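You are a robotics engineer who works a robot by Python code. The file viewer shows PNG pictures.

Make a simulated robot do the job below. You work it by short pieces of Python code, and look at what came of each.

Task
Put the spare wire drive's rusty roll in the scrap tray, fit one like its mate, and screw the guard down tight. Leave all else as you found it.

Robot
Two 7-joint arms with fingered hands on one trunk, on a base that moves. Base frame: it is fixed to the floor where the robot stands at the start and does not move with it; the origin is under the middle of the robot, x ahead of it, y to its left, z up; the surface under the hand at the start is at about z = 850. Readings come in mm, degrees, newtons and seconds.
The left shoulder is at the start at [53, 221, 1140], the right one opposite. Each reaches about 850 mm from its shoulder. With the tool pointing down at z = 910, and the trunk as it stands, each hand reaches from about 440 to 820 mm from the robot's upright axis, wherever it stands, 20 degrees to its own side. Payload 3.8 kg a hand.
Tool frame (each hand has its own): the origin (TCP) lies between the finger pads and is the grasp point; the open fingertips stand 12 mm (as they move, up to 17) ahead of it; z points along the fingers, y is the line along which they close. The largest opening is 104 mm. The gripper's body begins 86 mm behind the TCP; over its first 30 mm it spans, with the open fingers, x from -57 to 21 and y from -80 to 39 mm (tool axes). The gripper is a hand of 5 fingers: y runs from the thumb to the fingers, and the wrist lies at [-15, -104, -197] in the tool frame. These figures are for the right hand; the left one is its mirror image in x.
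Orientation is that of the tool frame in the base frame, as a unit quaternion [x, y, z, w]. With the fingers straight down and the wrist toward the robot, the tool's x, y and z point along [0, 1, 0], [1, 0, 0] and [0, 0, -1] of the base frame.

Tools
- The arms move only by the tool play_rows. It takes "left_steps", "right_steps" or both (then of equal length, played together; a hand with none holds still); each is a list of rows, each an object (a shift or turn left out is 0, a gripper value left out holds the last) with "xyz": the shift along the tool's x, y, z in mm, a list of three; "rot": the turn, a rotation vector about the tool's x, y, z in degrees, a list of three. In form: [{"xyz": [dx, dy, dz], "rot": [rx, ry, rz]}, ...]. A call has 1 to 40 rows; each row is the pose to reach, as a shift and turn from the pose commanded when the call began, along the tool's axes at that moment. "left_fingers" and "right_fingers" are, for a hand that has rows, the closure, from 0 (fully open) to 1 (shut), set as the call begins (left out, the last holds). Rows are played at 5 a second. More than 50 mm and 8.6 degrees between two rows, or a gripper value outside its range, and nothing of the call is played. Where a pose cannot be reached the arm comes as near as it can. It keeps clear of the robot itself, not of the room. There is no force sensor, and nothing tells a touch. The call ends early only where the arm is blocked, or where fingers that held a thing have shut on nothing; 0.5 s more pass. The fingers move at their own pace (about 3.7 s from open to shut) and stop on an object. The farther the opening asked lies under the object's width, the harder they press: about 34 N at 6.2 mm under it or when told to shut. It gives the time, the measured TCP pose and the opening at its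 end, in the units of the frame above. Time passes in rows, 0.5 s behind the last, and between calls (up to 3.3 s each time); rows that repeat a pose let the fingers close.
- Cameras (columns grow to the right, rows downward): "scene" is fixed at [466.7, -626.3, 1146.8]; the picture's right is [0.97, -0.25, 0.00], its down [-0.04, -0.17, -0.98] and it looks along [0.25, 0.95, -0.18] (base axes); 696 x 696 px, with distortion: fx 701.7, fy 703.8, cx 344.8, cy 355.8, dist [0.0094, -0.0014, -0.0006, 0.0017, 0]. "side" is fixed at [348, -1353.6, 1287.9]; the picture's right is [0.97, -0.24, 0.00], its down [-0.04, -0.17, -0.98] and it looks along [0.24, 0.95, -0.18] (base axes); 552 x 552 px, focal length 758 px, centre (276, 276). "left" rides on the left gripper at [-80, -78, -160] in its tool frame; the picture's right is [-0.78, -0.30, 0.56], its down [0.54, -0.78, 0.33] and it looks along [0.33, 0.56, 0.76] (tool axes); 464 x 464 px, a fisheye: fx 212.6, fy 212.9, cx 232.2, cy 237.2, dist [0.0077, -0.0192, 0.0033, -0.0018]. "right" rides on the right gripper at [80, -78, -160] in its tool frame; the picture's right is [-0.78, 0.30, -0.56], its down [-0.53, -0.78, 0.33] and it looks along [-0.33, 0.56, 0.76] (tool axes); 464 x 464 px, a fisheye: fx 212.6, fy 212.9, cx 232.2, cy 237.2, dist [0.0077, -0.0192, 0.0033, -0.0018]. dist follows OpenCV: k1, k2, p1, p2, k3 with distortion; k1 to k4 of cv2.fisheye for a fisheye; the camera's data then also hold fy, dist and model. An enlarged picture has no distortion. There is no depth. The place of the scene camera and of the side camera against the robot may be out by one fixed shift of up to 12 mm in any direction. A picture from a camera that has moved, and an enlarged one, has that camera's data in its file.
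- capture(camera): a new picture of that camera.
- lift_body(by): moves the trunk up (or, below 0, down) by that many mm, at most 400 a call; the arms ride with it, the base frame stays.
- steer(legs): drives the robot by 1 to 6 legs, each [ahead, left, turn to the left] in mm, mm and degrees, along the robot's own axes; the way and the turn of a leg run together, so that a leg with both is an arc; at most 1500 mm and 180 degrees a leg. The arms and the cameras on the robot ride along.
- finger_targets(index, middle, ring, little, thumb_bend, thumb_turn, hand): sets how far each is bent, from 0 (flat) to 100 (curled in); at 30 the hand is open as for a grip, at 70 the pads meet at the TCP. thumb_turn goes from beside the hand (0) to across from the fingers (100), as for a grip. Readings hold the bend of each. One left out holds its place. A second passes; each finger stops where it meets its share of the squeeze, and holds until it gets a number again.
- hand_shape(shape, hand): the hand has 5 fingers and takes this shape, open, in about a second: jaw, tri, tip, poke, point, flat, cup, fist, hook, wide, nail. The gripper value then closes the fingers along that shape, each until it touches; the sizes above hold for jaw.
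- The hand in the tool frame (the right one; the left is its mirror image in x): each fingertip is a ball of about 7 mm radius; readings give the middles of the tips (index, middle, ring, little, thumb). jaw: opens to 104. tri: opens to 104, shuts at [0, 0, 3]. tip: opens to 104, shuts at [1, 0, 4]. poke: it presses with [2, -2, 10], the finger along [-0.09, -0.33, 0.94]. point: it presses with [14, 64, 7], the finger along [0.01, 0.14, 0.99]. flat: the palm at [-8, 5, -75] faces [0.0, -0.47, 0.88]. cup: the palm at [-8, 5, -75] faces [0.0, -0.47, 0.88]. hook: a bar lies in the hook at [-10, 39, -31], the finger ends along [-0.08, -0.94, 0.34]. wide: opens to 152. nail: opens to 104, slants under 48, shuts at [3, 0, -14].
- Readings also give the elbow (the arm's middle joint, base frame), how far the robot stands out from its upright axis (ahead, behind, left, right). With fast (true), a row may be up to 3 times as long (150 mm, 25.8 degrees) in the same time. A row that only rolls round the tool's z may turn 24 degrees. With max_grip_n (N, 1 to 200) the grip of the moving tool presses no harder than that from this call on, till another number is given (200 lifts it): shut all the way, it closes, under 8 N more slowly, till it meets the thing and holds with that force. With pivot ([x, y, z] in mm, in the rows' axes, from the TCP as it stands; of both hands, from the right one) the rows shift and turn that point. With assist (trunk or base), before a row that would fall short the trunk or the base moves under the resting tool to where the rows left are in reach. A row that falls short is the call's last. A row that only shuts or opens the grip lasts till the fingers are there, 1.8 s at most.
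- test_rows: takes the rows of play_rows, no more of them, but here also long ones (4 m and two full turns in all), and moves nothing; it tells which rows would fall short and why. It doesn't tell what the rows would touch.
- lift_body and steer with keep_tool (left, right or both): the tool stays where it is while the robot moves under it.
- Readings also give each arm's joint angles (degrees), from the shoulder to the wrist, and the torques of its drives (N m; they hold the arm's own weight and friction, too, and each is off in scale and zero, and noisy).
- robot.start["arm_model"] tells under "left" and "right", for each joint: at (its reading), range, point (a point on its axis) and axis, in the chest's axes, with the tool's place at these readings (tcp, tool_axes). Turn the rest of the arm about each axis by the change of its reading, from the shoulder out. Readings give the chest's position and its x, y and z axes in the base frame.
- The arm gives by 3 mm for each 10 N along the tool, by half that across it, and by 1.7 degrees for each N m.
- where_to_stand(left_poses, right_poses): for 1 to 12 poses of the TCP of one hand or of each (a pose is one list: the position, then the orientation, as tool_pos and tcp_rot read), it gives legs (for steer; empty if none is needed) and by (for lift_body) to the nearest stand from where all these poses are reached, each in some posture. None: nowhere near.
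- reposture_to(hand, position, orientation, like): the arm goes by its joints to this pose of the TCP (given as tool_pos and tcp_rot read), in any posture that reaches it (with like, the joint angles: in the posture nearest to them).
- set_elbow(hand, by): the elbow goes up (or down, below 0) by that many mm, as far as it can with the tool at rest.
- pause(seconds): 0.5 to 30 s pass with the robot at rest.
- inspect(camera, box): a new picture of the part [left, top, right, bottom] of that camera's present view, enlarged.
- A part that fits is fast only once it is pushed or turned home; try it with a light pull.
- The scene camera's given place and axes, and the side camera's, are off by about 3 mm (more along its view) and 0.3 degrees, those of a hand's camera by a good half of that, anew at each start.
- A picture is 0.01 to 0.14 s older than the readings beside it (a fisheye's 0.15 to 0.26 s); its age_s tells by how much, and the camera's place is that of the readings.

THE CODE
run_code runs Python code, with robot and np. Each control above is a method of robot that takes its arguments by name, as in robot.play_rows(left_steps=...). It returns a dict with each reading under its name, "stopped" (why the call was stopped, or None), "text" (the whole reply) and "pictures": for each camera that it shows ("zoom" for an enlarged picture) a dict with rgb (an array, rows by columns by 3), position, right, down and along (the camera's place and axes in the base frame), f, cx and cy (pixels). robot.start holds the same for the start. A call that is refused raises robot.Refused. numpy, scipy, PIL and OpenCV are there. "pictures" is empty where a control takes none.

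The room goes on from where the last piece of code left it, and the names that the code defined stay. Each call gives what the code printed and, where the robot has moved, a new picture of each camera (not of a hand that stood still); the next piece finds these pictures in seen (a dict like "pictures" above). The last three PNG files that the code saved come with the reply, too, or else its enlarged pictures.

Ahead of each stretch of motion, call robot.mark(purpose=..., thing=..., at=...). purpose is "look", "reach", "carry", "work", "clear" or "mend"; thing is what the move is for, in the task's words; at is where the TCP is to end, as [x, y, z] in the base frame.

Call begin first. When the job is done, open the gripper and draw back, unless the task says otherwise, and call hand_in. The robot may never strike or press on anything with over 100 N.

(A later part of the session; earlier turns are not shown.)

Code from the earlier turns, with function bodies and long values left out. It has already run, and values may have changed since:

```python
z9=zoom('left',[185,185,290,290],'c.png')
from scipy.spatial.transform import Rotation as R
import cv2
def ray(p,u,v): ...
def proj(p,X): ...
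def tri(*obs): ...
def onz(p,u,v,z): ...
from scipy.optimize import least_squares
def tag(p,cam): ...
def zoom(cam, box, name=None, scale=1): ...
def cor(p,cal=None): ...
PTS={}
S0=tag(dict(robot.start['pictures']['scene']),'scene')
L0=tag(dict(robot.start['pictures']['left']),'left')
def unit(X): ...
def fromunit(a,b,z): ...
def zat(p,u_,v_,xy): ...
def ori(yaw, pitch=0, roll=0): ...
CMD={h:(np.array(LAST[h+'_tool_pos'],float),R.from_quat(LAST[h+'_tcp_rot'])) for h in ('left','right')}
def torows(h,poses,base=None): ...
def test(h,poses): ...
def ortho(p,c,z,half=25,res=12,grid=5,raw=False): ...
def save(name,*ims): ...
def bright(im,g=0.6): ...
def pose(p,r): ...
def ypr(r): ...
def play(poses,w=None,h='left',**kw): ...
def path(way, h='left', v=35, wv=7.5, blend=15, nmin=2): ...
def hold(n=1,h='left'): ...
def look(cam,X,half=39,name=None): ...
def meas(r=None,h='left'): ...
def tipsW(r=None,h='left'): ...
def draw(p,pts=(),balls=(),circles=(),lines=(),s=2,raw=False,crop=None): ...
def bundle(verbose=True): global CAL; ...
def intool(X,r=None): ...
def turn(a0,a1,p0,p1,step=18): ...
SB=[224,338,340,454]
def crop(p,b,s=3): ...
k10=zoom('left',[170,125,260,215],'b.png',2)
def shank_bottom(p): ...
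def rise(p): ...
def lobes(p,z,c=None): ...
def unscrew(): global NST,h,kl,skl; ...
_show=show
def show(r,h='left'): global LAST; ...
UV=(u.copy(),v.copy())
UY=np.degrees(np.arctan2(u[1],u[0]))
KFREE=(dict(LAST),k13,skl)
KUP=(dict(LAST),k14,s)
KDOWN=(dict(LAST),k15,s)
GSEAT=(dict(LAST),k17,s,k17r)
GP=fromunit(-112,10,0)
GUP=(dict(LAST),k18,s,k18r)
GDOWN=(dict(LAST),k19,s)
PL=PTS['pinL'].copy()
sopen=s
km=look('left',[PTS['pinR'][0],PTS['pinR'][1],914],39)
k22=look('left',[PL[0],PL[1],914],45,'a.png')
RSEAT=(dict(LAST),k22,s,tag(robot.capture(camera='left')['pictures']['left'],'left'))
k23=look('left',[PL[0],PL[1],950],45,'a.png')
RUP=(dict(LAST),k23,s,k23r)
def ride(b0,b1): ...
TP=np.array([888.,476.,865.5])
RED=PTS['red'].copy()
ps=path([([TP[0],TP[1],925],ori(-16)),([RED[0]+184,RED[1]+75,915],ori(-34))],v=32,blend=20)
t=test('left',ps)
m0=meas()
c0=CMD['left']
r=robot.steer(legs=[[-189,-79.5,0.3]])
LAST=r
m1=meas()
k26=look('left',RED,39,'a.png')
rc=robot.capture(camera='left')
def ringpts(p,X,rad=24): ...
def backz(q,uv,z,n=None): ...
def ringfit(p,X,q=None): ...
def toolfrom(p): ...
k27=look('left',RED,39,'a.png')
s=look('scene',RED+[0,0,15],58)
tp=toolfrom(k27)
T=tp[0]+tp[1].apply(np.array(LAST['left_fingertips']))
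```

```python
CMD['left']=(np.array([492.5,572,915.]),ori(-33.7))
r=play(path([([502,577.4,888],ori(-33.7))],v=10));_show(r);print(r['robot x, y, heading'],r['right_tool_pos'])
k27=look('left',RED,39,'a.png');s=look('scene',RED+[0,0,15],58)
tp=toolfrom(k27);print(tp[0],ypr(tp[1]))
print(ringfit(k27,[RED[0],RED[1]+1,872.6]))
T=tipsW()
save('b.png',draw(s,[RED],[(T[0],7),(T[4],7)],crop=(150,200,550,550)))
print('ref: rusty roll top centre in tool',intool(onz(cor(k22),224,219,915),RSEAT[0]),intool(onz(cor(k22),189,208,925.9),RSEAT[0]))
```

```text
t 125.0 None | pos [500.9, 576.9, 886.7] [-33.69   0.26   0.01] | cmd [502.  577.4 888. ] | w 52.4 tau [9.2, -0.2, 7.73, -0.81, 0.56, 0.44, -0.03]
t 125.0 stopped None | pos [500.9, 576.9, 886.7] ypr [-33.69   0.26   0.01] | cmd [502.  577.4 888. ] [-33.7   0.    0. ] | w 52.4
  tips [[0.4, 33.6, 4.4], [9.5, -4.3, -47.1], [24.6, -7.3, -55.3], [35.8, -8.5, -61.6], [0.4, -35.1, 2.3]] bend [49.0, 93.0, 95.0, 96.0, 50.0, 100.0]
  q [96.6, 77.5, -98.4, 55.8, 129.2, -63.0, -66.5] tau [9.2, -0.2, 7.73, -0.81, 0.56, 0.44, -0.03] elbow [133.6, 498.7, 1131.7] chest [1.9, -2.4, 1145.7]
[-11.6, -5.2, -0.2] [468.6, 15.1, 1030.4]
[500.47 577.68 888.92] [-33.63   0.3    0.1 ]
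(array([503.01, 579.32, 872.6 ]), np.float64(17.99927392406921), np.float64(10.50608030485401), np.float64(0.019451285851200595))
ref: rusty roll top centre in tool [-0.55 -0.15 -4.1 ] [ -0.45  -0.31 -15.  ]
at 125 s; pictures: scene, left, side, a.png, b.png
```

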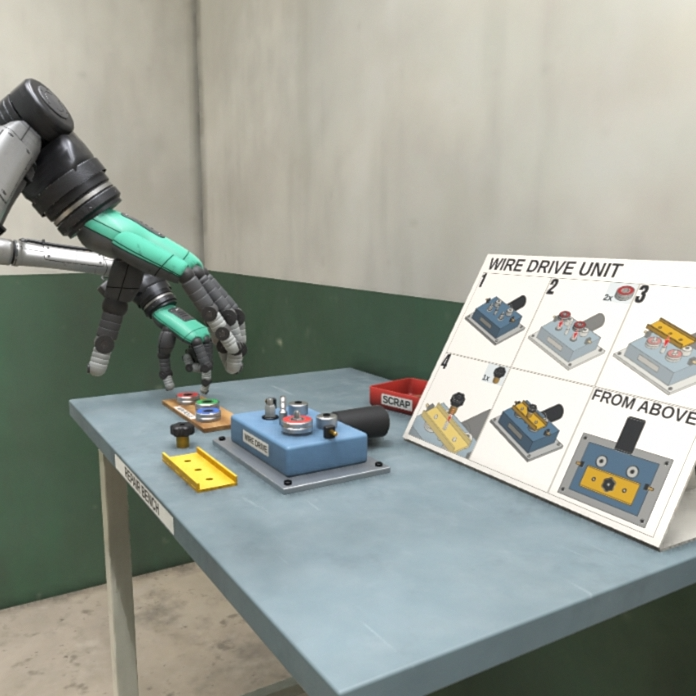

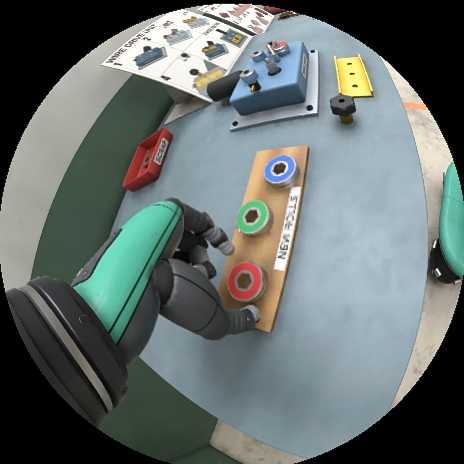

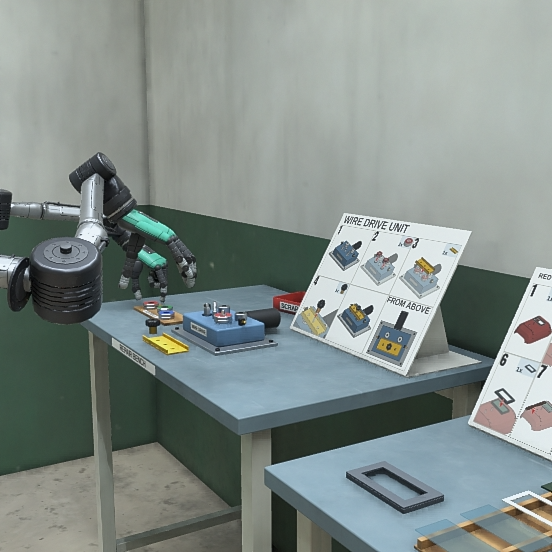

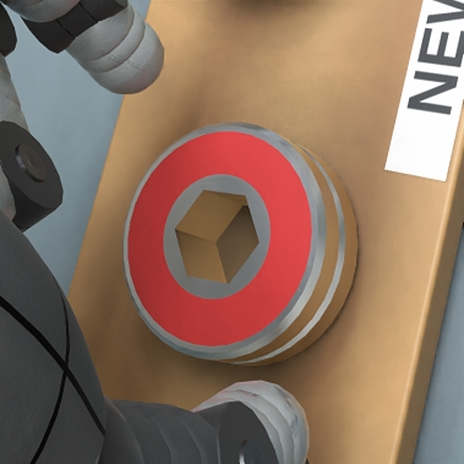

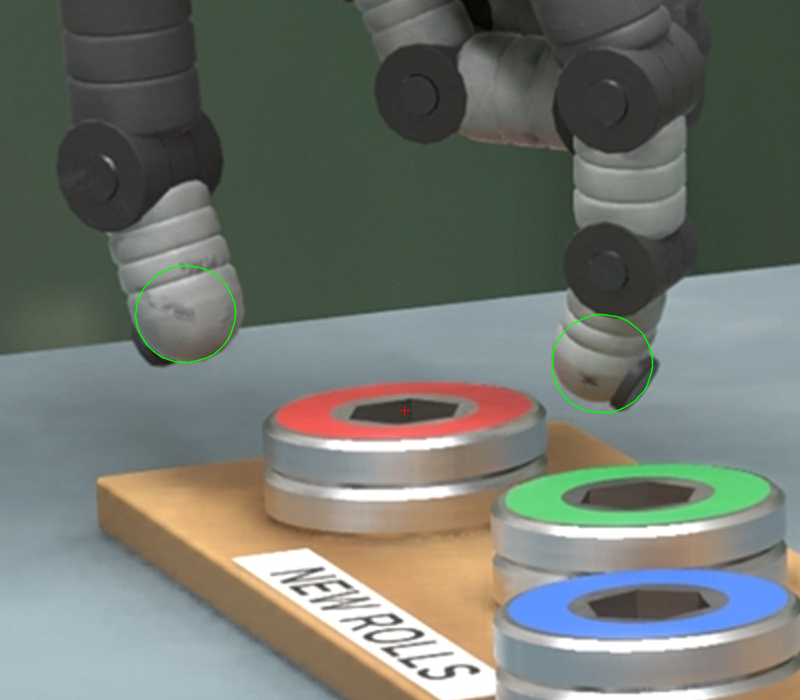

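```python
for nm,st in (('KFREE',KFREE),('KUP',KUP),('KDOWN',KDOWN),('GSEAT',GSEAT),('GUP',GUP),('GDOWN',GDOWN),('RSEAT',RSEAT),('RUP',RUP),('now',(LAST,k27)),('start',(robot.start,z9)),('start',(robot.start,L0))):
    p,q=meas(st[0]);k=st[1]
    print(nm,q.inv().apply(k['position']-p),100*q.inv().apply(k['along']),100*q.inv().apply(k['right']))
print(seen['left']['position'],k27['position'],LAST['left_tool_pos'])
```

```text
KFREE [ -80.94  -77.6  -159.  ] [33.33 55.44 76.25] [-77.71 -29.65  55.52]
KUP [ -82.71  -77.41 -160.4 ] [33.33 55.46 76.24] [-77.64 -29.74  55.57]
KDOWN [ -80.86  -75.34 -159.95] [33.69 55.34 76.17] [-77.58 -29.55  55.76]
GSEAT [ -80.06  -76.29 -159.  ] [33.18 55.74 76.11] [-77.55 -29.81  55.65]
GUP [ -79.31  -76.89 -159.28] [33.21 55.8  76.05] [-77.62 -29.65  55.65]
GDOWN [ -79.06  -76.31 -159.42] [33.33 55.68 76.09] [-77.66 -29.53  55.64]
RSEAT [ -78.47  -76.63 -159.11] [33.42 55.54 76.14] [-77.63 -29.6   55.67]
RUP [ -81.49  -76.84 -159.22] [33.49 55.59 76.07] [-77.59 -29.54  55.74]
now [ -78.22  -77.88 -161.56] [33.39 55.46 76.21] [-77.59 -29.74  55.63]
start [ -78.3  -77.3 -159.4] [33.21 55.57 76.22] [-77.65 -29.78  55.54]
start [ -78.3  -77.3 -159.4] [33.21 55.57 76.22] [-77.65 -29.78  55.54]
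[ 393.3  554.6 1048.6] [ 393.3  554.6 1048.6] [500.9, 576.9, 886.7]
at 125 s; pictures: none, as the robot has not moved
```

```python
al=np.array([33.35,55.56,76.16]);al/=np.linalg.norm(al);rt=np.array([-77.62,-29.66,55.63]);rt-=al*(rt@al);rt/=np.linalg.norm(rt)
ACAM=np.stack([rt,np.cross(al,rt),al],1);PCAM=np.array([-80,-76.9,-159.7])
def toolfrom(p):
    A=np.stack([p['right'],p['down'],p['along']],1);q=R.from_matrix(A@ACAM.T);return p['position']-q.apply(PCAM),q
def camT(p):
    q=dict(p);q['position']=PCAM.copy();q['right'],q['down'],q['along']=ACAM.T;return cor(q)
def pixT(p,u_,v_,z): return onz(camT(p),u_,v_,z)
hx=np.array([pixT(k23,*uv,-4) for uv in [(180,167),(220,171),(232,213),(202,254),(164,247),(153,205)]]);print(hx.mean(0),np.linalg.norm(hx-hx.mean(0),axis=1))
hx2=np.array([pixT(k22,*uv,-4) for uv in [(211,176),(251,181),(262,221),(233,264),(194,256)]]);print((hx2[0]+hx2[3]+hx2[1]+hx2[4])/4,np.linalg.norm(hx2[0]-hx2[3])/2,np.linalg.norm(hx2[1]-hx2[4])/2)
tp=toolfrom(k27);c,ro,ri,_=ringfit(k27,[503,579,872.6]);rel=tp[1].inv().apply(c-tp[0]);print(tp[0],rel)
hx3=np.array([pixT(k27,*uv,rel[2]) for uv in [(204,190),(246,195),(260,242),(230,283),(188,277),(175,231)]]);print(hx3.mean(0),np.linalg.norm(hx3-hx3.mean(0),axis=1))
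def hexang(h):
    d=h-h.mean(0);return np.degrees(np.angle(np.exp(6j*np.arctan2(d[:,0],d[:,1])).mean()))/6
print('hex angle in tool: rusty',hexang(hx),'red',hexang(hx3))
```

```text
[-1.54 -0.23 -4.  ] [8.51 8.69 8.65 8.5  8.54 8.64]
[-1.52  0.18 -4.  ] 8.538468141694267 8.560951113458113
[500.96 579.1  888.51] [ 1.31  1.68 15.91]
[ 1.06  1.37 15.91] [8.54 8.58 8.47 8.38 8.56 8.54]
hex angle in tool: rusty -4.543588772489032 red -4.242689913742459
at 125 s; pictures: none, as the robot has not moved
```

```python
p,q=CMD['left'];tgt=p+q.apply([2.0,1.8,17.8])
r=play([(p+q.apply([2.0*a,1.8*a,17.8*b]),q) for a,b in((.5,.2),(1,.5),(1,.8),(1,.95),(1,1))])
k28=look('left',RED,39,'c.png')
def ringT(p,z0=-3):
    tp=toolfrom(p);X=tp[0]+tp[1].apply([0,0,z0]);uv=ringpts(p,X);q=camT(p)
    d=q['along']+np.outer((uv[:,0]-q['cx'])/q['f'],q['right'])+np.outer((uv[:,1]-q['cy'])/q['f'],q['down'])
    def f(x):
        n=np.array([x[3],x[4],1]);n/=np.linalg.norm(n);P=q['position']+d*(((x[:3]-q['position'])@n)/(d@n))[:,None]
        rr=np.linalg.norm(P-x[:3],axis=1);return np.where(rr>14.3,rr-18.0,rr-10.5)
    s=least_squares(f,[0,0,z0,0,0]);s=least_squares(f,s.x,loss='cauchy',f_scale=.1)
    return s.x[:3],np.degrees(s.x[3:]),np.median(np.abs(s.fun))
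c,tilt,e=ringT(k28);print('roll in tool',c,tilt,e)
s=look('scene',RED+[0,0,15],58,'b.png')
if abs(c[0]+.8)<1.3 and abs(c[1])<2 and -4.5<c[2]<-0.5:
    r=play(hold(1),w=0,max_grip_n=8);_show(r)
    k29=look('left',RED,39,'a.png');print(ringT(k29));s=look('scene',RED+[0,0,15],58,'b.png')
```

```text
t 126.3 None | pos [503.0, 577.6, 869.7] [-33.69   0.2    0.11] | cmd [504.61 578.07 870.2 ] | w 52.4 tau [8.72, 0.56, 7.26, -1.09, 0.48, 0.35, -0.03]
roll in tool [-0.35 -0.62 -2.31] [-0.21  0.51] 0.019010849416019937
t 128.0 None | pos [503.1, 577.7, 869.4] [-33.69   0.2    0.11] | cmd [504.61 578.07 870.2 ] | w 36.8 tau [9.25, 0.76, 7.13, -1.23, 0.37, 0.27, -0.02]
t 128.0 stopped None | pos [503.1, 577.7, 869.4] ypr [-33.69   0.2    0.11] | cmd [504.61 578.07 870.2 ] [-33.7   0.    0. ] | w 36.8
  tips [[-0.2, 21.2, 3.6], [7.9, -2.6, -52.9], [24.7, -6.8, -59.7], [35.4, -6.8, -66.2], [-0.1, -27.1, 3.4]] bend [58.0, 97.0, 98.0, 99.0, 54.0, 100.0]
  q [93.7, 76.2, -98.3, 54.0, 131.3, -61.4, -68.6] tau [9.25, 0.76, 7.13, -1.23, 0.37, 0.27, -0.02] elbow [139.8, 498.6, 1126.5] chest [1.9, -2.6, 1145.7]
(array([-0.88, -1.7 , -2.8 ]), array([-0.15,  0.54]), np.float64(0.018716423571591534))
at 128 s; pictures: scene, left, side, c.png, a.png, b.png
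```

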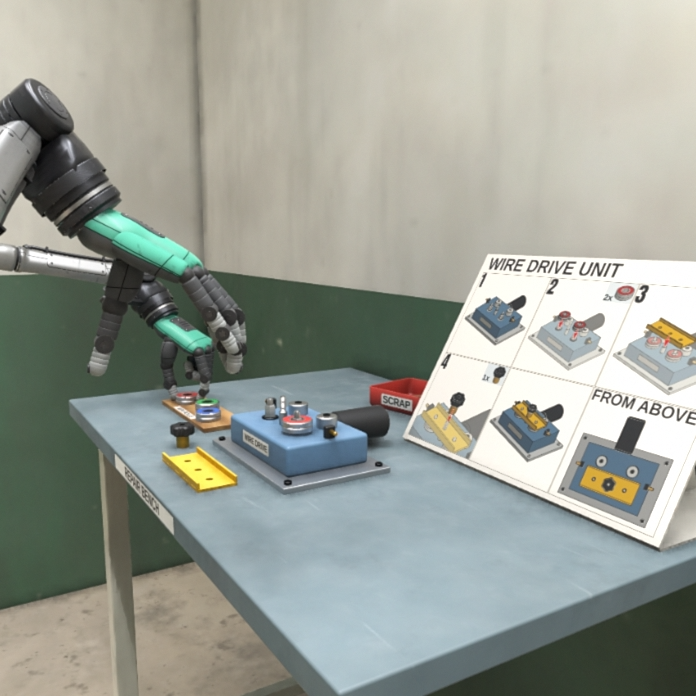

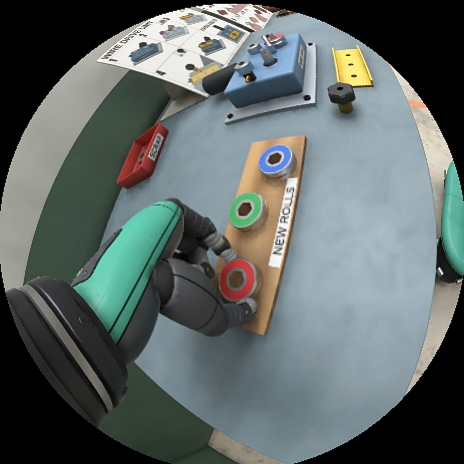

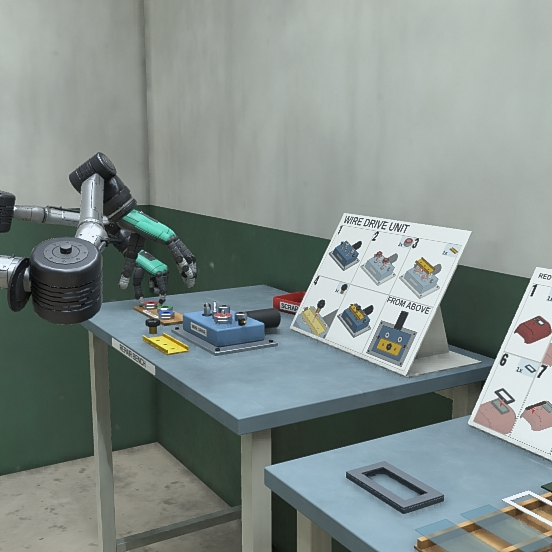

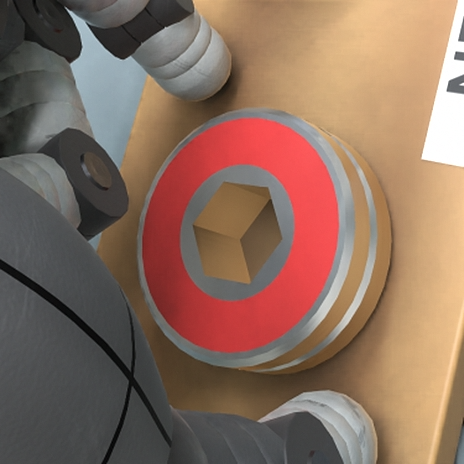

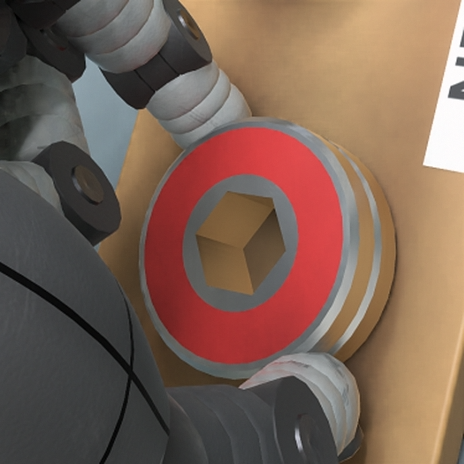

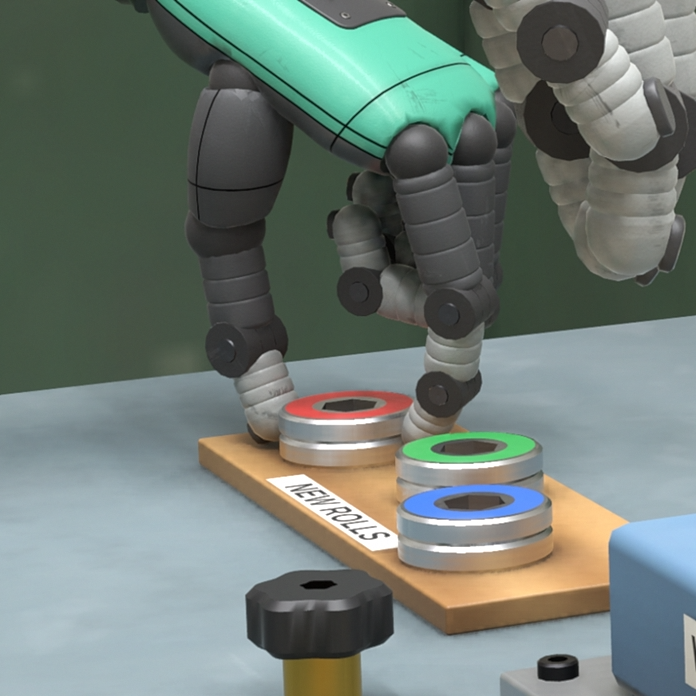

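```python
robot.mark(purpose='carry',thing='new red roll',at=[606,292,912])
p,q=CMD['left']
ps=path([([p[0],p[1],915],q),([p[0]+45,p[1]-120,962],ori(-36)),([607.2,291.9,964],ori(-38)),([607.2,291.9,942.5],ori(-38))],v=28,blend=15)
t=test('left',ps);assert 'every row' in t['text']
r=play(ps);_show(r)
k30=look('left',[PL[0],PL[1],940],45,'a.png');s=zoom('scene',SB,'b.png');k30r=look('right',[PL[0]+5,PL[1]-20,925],25,'c.png')
print(ringT(k30))
```

```text
t 131.7 None | pos [606.5, 291.7, 940.1] [-38.15   0.26  -0.  ] | cmd [607.2 291.9 942.5] | w 35.4 tau [14.08, -1.47, 9.84, -0.77, 0.31, 0.93, -0.04]
t 131.7 stopped None | pos [606.5, 291.7, 940.1] ypr [-38.15   0.26  -0.  ] | cmd [607.2 291.9 942.5] [-38.   0.   0.] | w 35.4
  tips [[-0.2, 21.2, 3.6], [8.6, -1.9, -57.5], [25.2, -5.3, -64.2], [37.8, -5.5, -71.4], [-0.1, -27.1, 3.4]] bend [58.0, 100.0, 100.0, 100.0, 55.0, 100.0]
  q [103.5, 58.9, -98.3, 79.3, 106.9, -52.1, -22.8] tau [14.08, -1.47, 9.84, -0.77, 0.31, 0.93, -0.04] elbow [217.3, 452.0, 1156.3] chest [1.9, -2.7, 1149.5]
(array([-0.66, -1.43, -2.29]), array([-0.11,  0.22]), np.float64(0.0198706938583193))
at 132 s; pictures: scene, left, side, a.png, b.png, c.png
```

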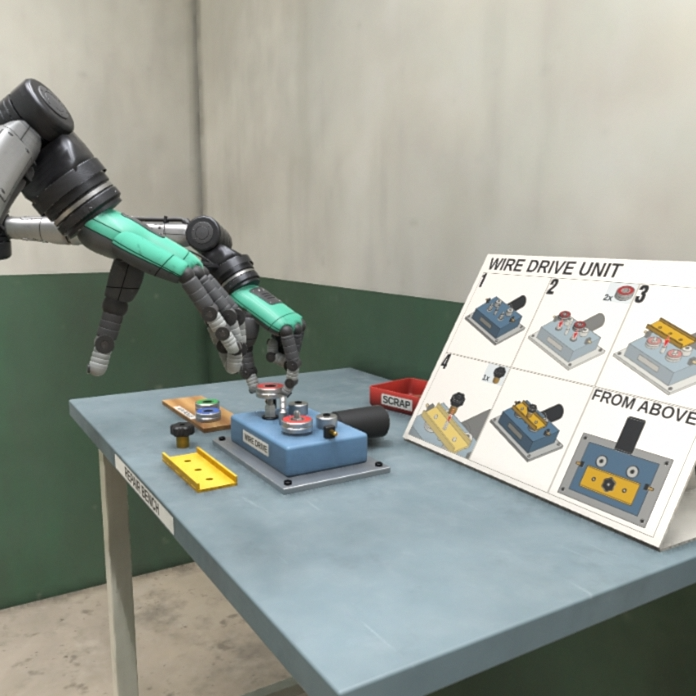

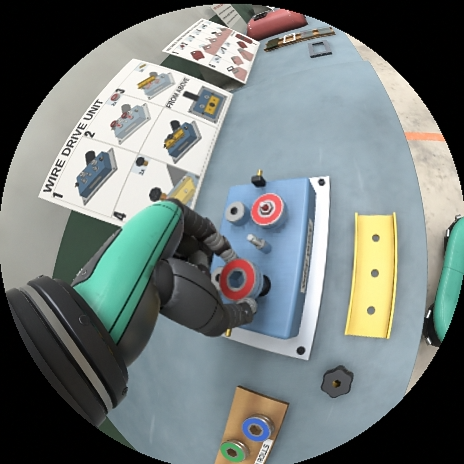

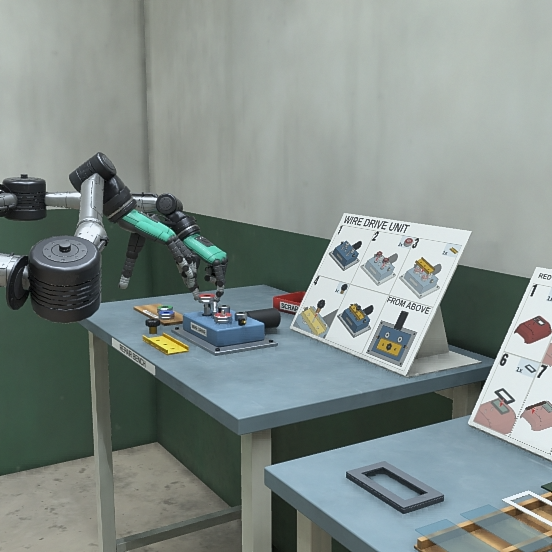

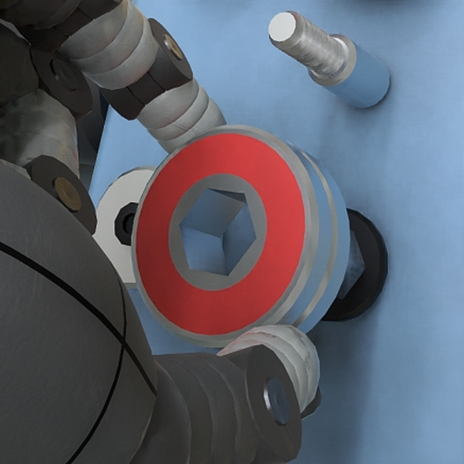

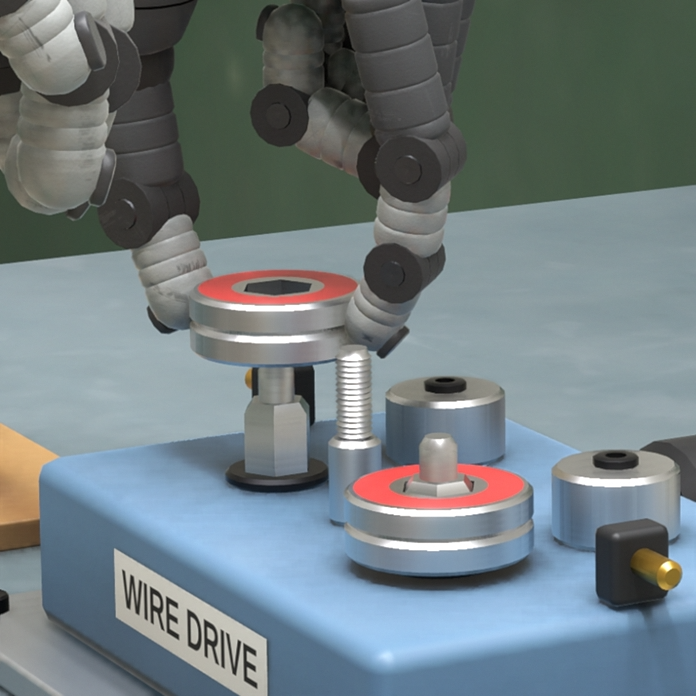

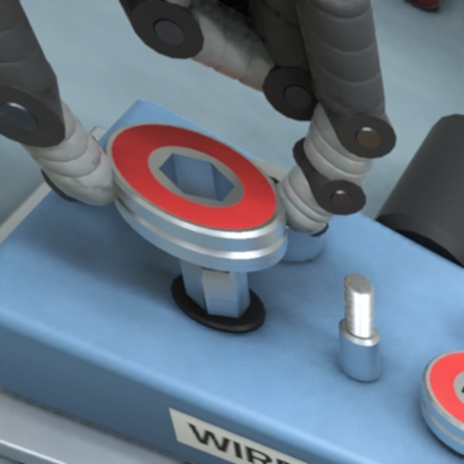

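```python
def ringT(p,z0=-3,X=None):
    tp=toolfrom(p)
    if X is None: X=tp[0]+tp[1].apply([0,0,z0])
    x0=tp[1].inv().apply(np.array(X)-tp[0]);uv=ringpts(p,X);q=camT(p)
    d=q['along']+np.outer((uv[:,0]-q['cx'])/q['f'],q['right'])+np.outer((uv[:,1]-q['cy'])/q['f'],q['down'])
    def f(x):
        n=np.array([x[3],x[4],1]);n/=np.linalg.norm(n);P=q['position']+d*(((x[:3]-q['position'])@n)/(d@n))[:,None]
        rr=np.linalg.norm(P-x[:3],axis=1);return np.where(rr>14.3,rr-18.0,rr-10.5)
    s=least_squares(f,[*x0,0,0],loss='cauchy',f_scale=1.);s=least_squares(f,s.x,loss='cauchy',f_scale=.1)
    return s.x[:3],np.degrees(s.x[3:]),np.median(np.abs(s.fun))
PR=PTS['pinR'].copy()
km2=look('left',[PR[0],PR[1],915],39,'a.png')
tp=toolfrom(k30);W=lambda x:tp[0]+tp[1].apply(x)
cm,tm,_=ringT(km2,X=[PR[0],PR[1],915]);cr,tr_,_=ringT(k30)
print('mate',W(cm),tm,'held',W(cr),tr_)
st=onz(cor(k30),283,26,W(cm)[2]+21.8);print('stud',st,np.linalg.norm((st-W(cm))[:2]))
dv=(st-W(cm))[:2];dv/=np.linalg.norm(dv);print('axis',np.degrees(np.arctan2(dv[1],dv[0]))-90)
print('shaft - held',st[:2]+40*UV[1][:2]-W(cr)[:2], st[:2]+40*dv-W(cr)[:2])
hx=np.array([pixT(k30,*uv,cr[2]) for uv in [(206,189),(244,194),(256,235),(228,275),(190,269),(179,227)]]);print(hx.mean(0),'hex world',hexang(hx)+ypr(tp[1])[0]+60)
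print('scene',zat(s,277.5,287,PL),'edges',zat(s,190,320,PL))
X,e=tri((cor(s),277.5,287),(cor(k30r),195,177));Xs,es=tri((cor(s),353,348),(cor(k30r),357,281));print(X-Xs+[615.44,253.1,936.8],e,es)
```

```text
mate [627.79 215.64 913.22] [0.08 0.35] held [604.17 293.73 940.71] [108.    99.08]
stud [615.84 253.95 935.02] 40.12438088854297
axis 17.321980194079174
shaft - held [ 0.15 -1.48] [-0.24 -1.6 ]
[-0.34 -1.22 -1.38] hex world 17.777565709027428
scene [604.62 291.48 942.87] edges [584.97 293.86 935.89]
[605.11 293.1  942.71] [0.95 0.95] [0.67 0.67]
at 132 s; pictures: a.png
```

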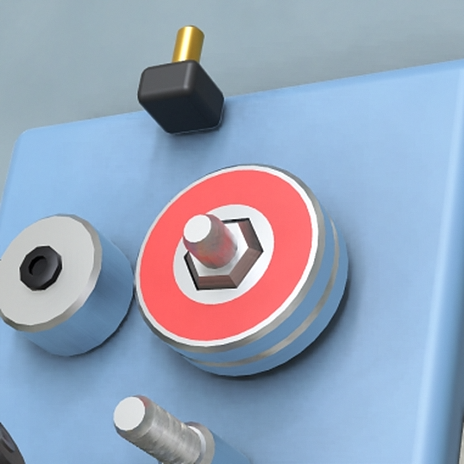

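```python
def ringT(p,z0=-3,X=None):
    tp=toolfrom(p)
    if X is None: X=tp[0]+tp[1].apply([0,0,z0])
    x0=tp[1].inv().apply(np.array(X)-tp[0]);uv=ringpts(p,X);q=camT(p)
    d=q['along']+np.outer((uv[:,0]-q['cx'])/q['f'],q['right'])+np.outer((uv[:,1]-q['cy'])/q['f'],q['down'])
    def f(x):
        n=np.array([x[3]/57.3,x[4]/57.3,1]);n/=np.linalg.norm(n);P=q['position']+d*(((x[:3]-q['position'])@n)/(d@n))[:,None]
        rr=np.linalg.norm(P-x[:3],axis=1);return np.where(rr>14.3,rr-18.0,rr-10.5)
    s=least_squares(f,[*x0,0,0],loss='soft_l1');s=least_squares(f,s.x,loss='cauchy',f_scale=.1)
    return s.x[:3],s.x[3:],np.median(np.abs(s.fun))
p=CMD['left'][0].copy();dd=np.array([-.4,-1.4,0])
r=play([(p+dd*a+[0,0,-dz],ori(-38.4)) for a,dz in((.7,2),(1,5),(1,8),(1,10))])
k31=look('left',[PL[0],PL[1],930],45,'a.png');s=zoom('scene',SB,'b.png');k31r=look('right',[PL[0]+5,PL[1]-20,925],25,'c.png');km2=look('left',[PR[0],PR[1],915],39)
tp=toolfrom(k31);cm,tm,_=ringT(km2,X=[PR[0],PR[1],915]);cr,tr_,_=ringT(k31)
print('mate',W(cm),tm,'held',W(cr),tr_,'shaft-held',W(cm)+80*UV[1]-W(cr))
```

```text
t 133.2 None | pos [606.4, 289.3, 929.3] [-38.56   0.31  -0.11] | cmd [606.8 290.5 932.5] | w 35.4 tau [14.16, -1.19, 9.93, -0.86, 0.29, 0.77, 0.0]
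mate [628.29 215.27 916.36] [0.04 0.32] held [605.61 290.8  933.21] [-0.08  0.2 ] shaft-held [ -0.36   1.08 -16.85]
at 133 s; pictures: scene, left, side, a.png, b.png, c.png
```

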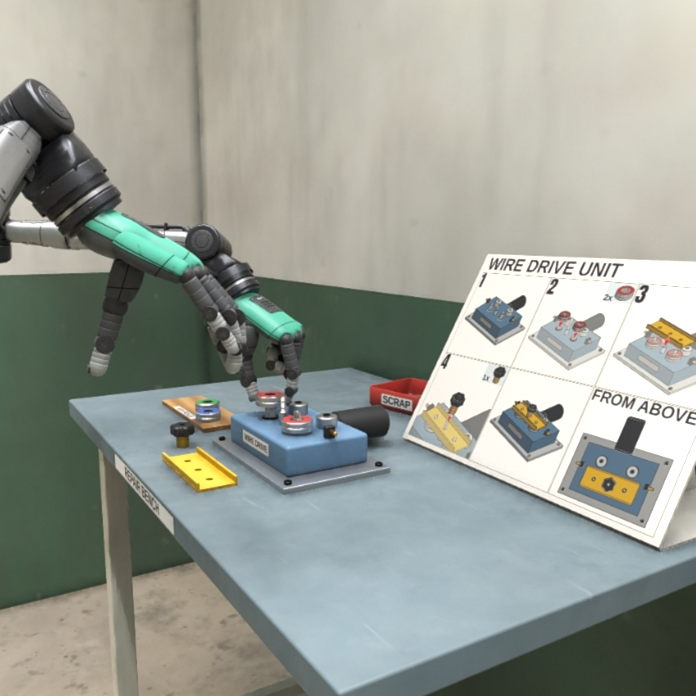

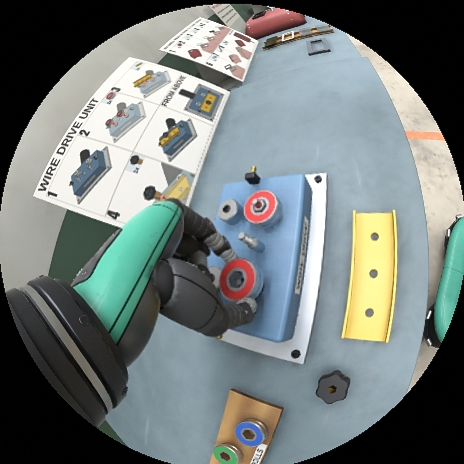

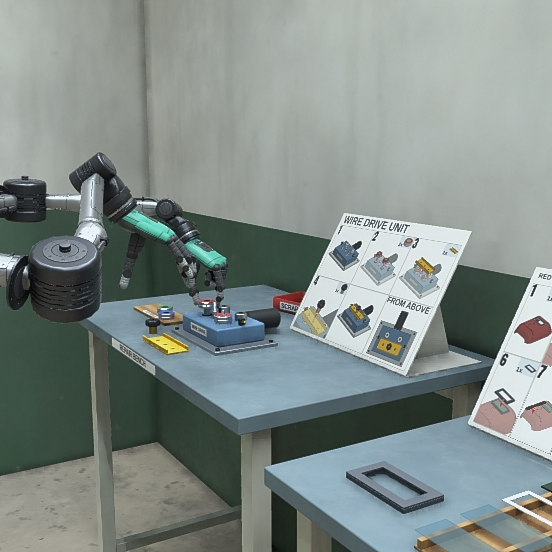

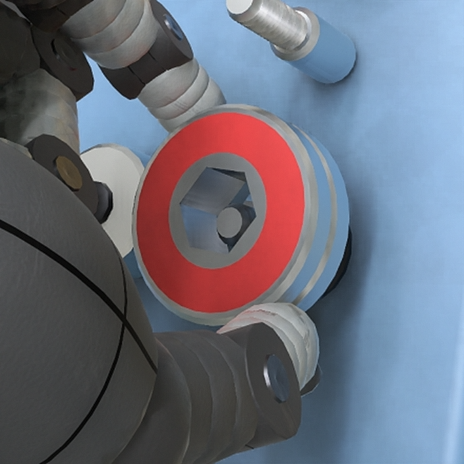

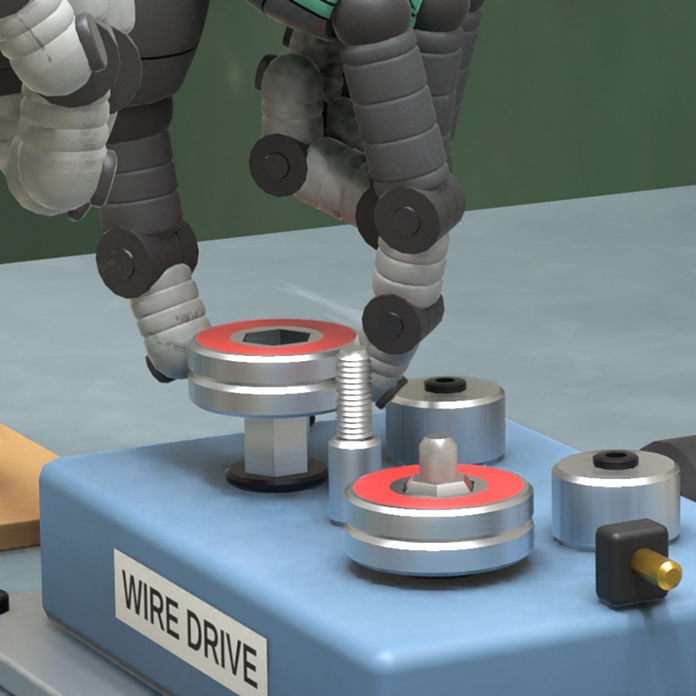

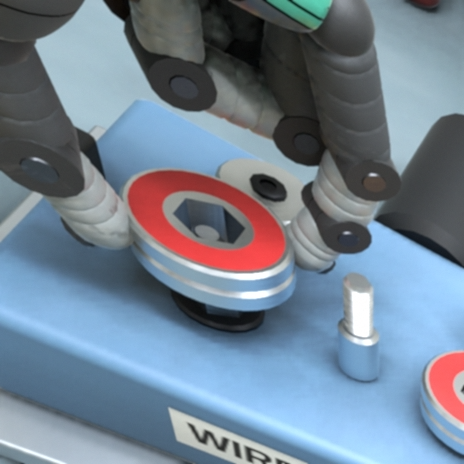

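```python
pin=pixT(k31,230,222,cr[2]+6.05);dl=W(pin)-W(cr);print('pin-held',dl)
def rollstate(tagn=''):
    global k31,s,km2,tp,cm,cr
    k31=look('left',meas()[0],45,'a.png');s=zoom('scene',SB,'b.png');km2=look('left',[PR[0],PR[1],915],39)
    tp=toolfrom(k31);cm,tm,_=ringT(km2,X=[PR[0],PR[1],915]);cr,tr_,_=ringT(k31)
    d=W(cm)+80*UV[1]-W(cr);print('in tool',cr,'tilt',tr_,'shaft-held',d);return d,tr_
p=CMD['left'][0].copy();dd=np.clip((dl+[-.36,1.08,0])/2,-1,1)*[.7,.7,0]
r=play([(p+dd*a+[0,0,-dz],ori(-38.4)) for a,dz in((1,1),(1,3),(1,5),(1,7.5))])
d,tr_=rollstate()
if d[2]>-11 and np.abs(tr_).max()<3:
    p=CMD['left'][0].copy();L=-d[2]+0.5
    r=play([(p+[0,0,-L*a],ori(-38.4)) for a in(.2,.5,.75,.92,1)])
    d,tr_=rollstate()
```

```text
pin-held [ 0.01  1.47 -6.05]
t 134.2 None | pos [607.2, 291.9, 922.9] [-38.56   0.31  -0.11] | cmd [606.68 291.2  925.  ] | w 35.4 tau [14.69, -1.12, 9.79, -0.81, 0.17, 1.15, 0.0]
in tool [-0.7  -1.52 -2.34] tilt [-0.51  0.14] shaft-held [ -0.38  -0.25 -10.69]
t 135.4 None | pos [605.3, 289.8, 913.5] [-38.56   0.15  -0.05] | cmd [606.68 291.2  913.81] | w 35.4 tau [12.87, -0.87, 8.5, -0.86, -0.04, 0.74, -0.05]
in tool [-1.03 -2.   -2.58] tilt [-0.09  0.32] shaft-held [-0.35 -0.34  0.11]
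at 135 s; pictures: scene, left, side, a.png, b.png
```

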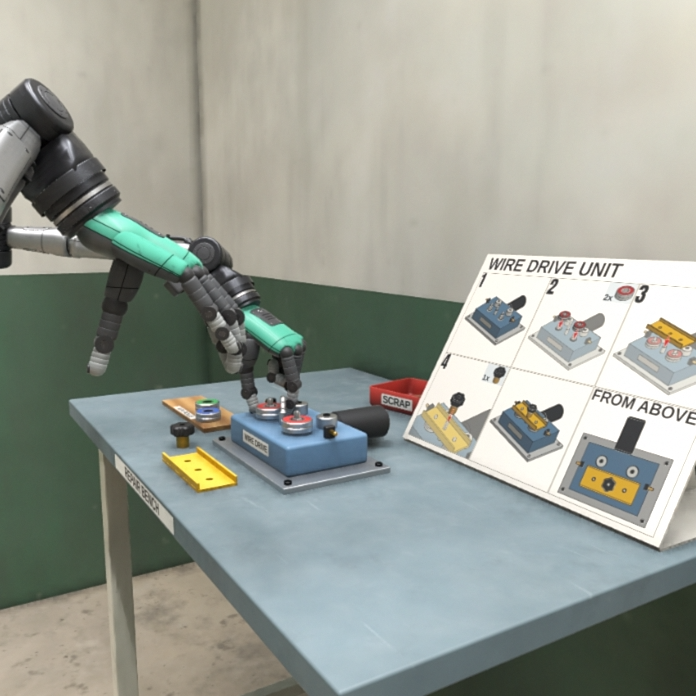

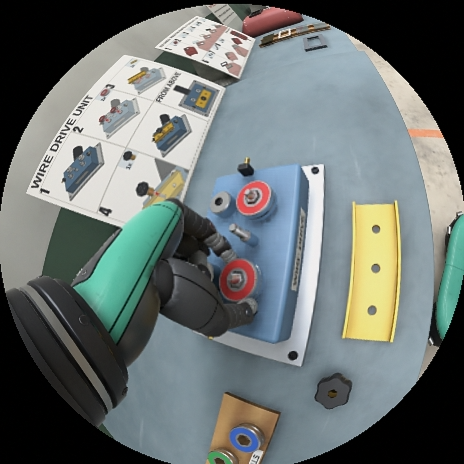

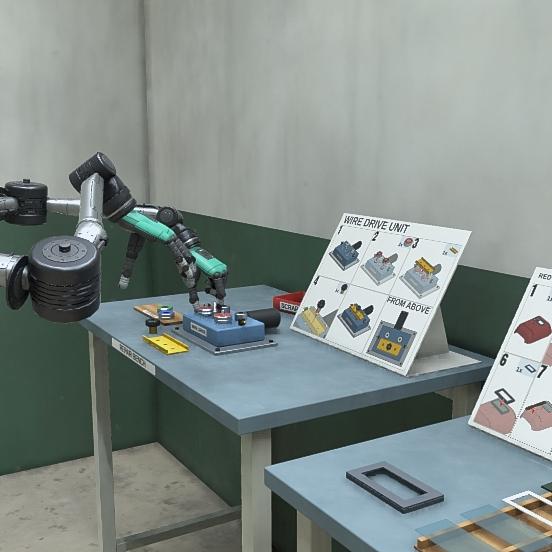

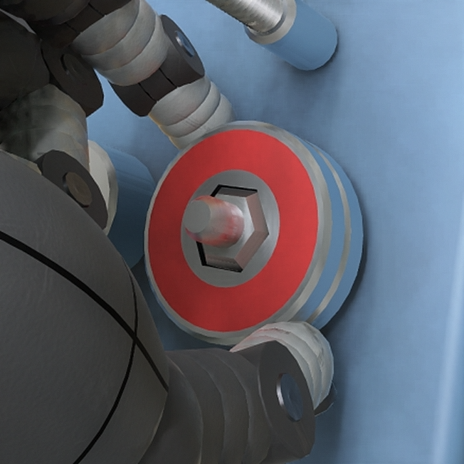

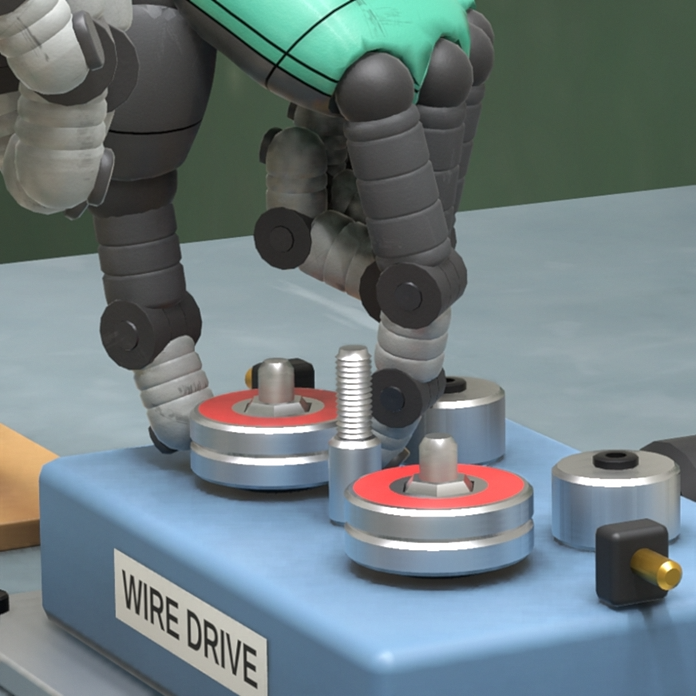

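```python
p=CMD['left'][0].copy()
robot.mark(purpose='clear',thing='new red roll',at=[p[0],p[1],960])
r=play(hold(1),w=52)
robot.mark(purpose='reach',thing='guard',at=[503,230.5,862.5])
ps=path([([p[0],p[1],964],ori(-38)),([540,250,962],ori(0)),([503.5,230.5,935],ori(UY)),([503.5,230.5,895],ori(UY))],v=28,blend=12)
t=test('left',ps);assert 'every row' in t['text']
r=play(ps)
r=robot.hand_shape(shape='tri',hand='left');_show(r)
k32=look('left',[GP[0],GP[1]-10,854],60);save('a.png',crop(k32,(0,0,464,464),2));s=zoom('scene',SB,'b.png');snew=s;s2=look('scene',[GP[0],GP[1],865],58,'c.png')
```

```text
t 136.9 None | pos [606.3, 291.8, 911.5] [-38.56   0.31  -0.11] | cmd [606.68 291.2  913.81] | w 51.0 tau [14.12, -0.57, 9.14, -0.34, 0.22, 0.75, 0.01]
t 139.9 None | pos [501.3, 231.0, 893.8] [16.83  0.    0.  ] | cmd [503.5 230.5 895. ] | w 51.0 tau [10.63, -1.31, 8.43, -0.09, -0.73, 0.22, -0.01]
t 140.8 stopped None | pos [501.6, 230.9, 894.1] ypr [16.83  0.    0.  ] | cmd [503.5 230.5 895. ] [16.74  0.    0.  ] | w 96.4
  tips [[-8.9, 58.0, 2.9], [10.2, 56.0, 4.7], [25.0, -7.1, -55.1], [37.0, -9.0, -63.1], [0.6, -59.4, 2.0]] bend [30.0, 33.0, 95.0, 96.0, 34.0, 98.0]
  q [111.3, 63.1, -112.3, 120.9, 51.7, -70.4, 84.3] tau [10.93, -1.46, 8.49, -0.33, -0.72, 0.13, 0.0] elbow [196.6, 468.3, 1161.5] chest [2.4, -1.3, 1145.9]
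at 142 s; pictures: scene, left, side, a.png, b.png, c.png
```

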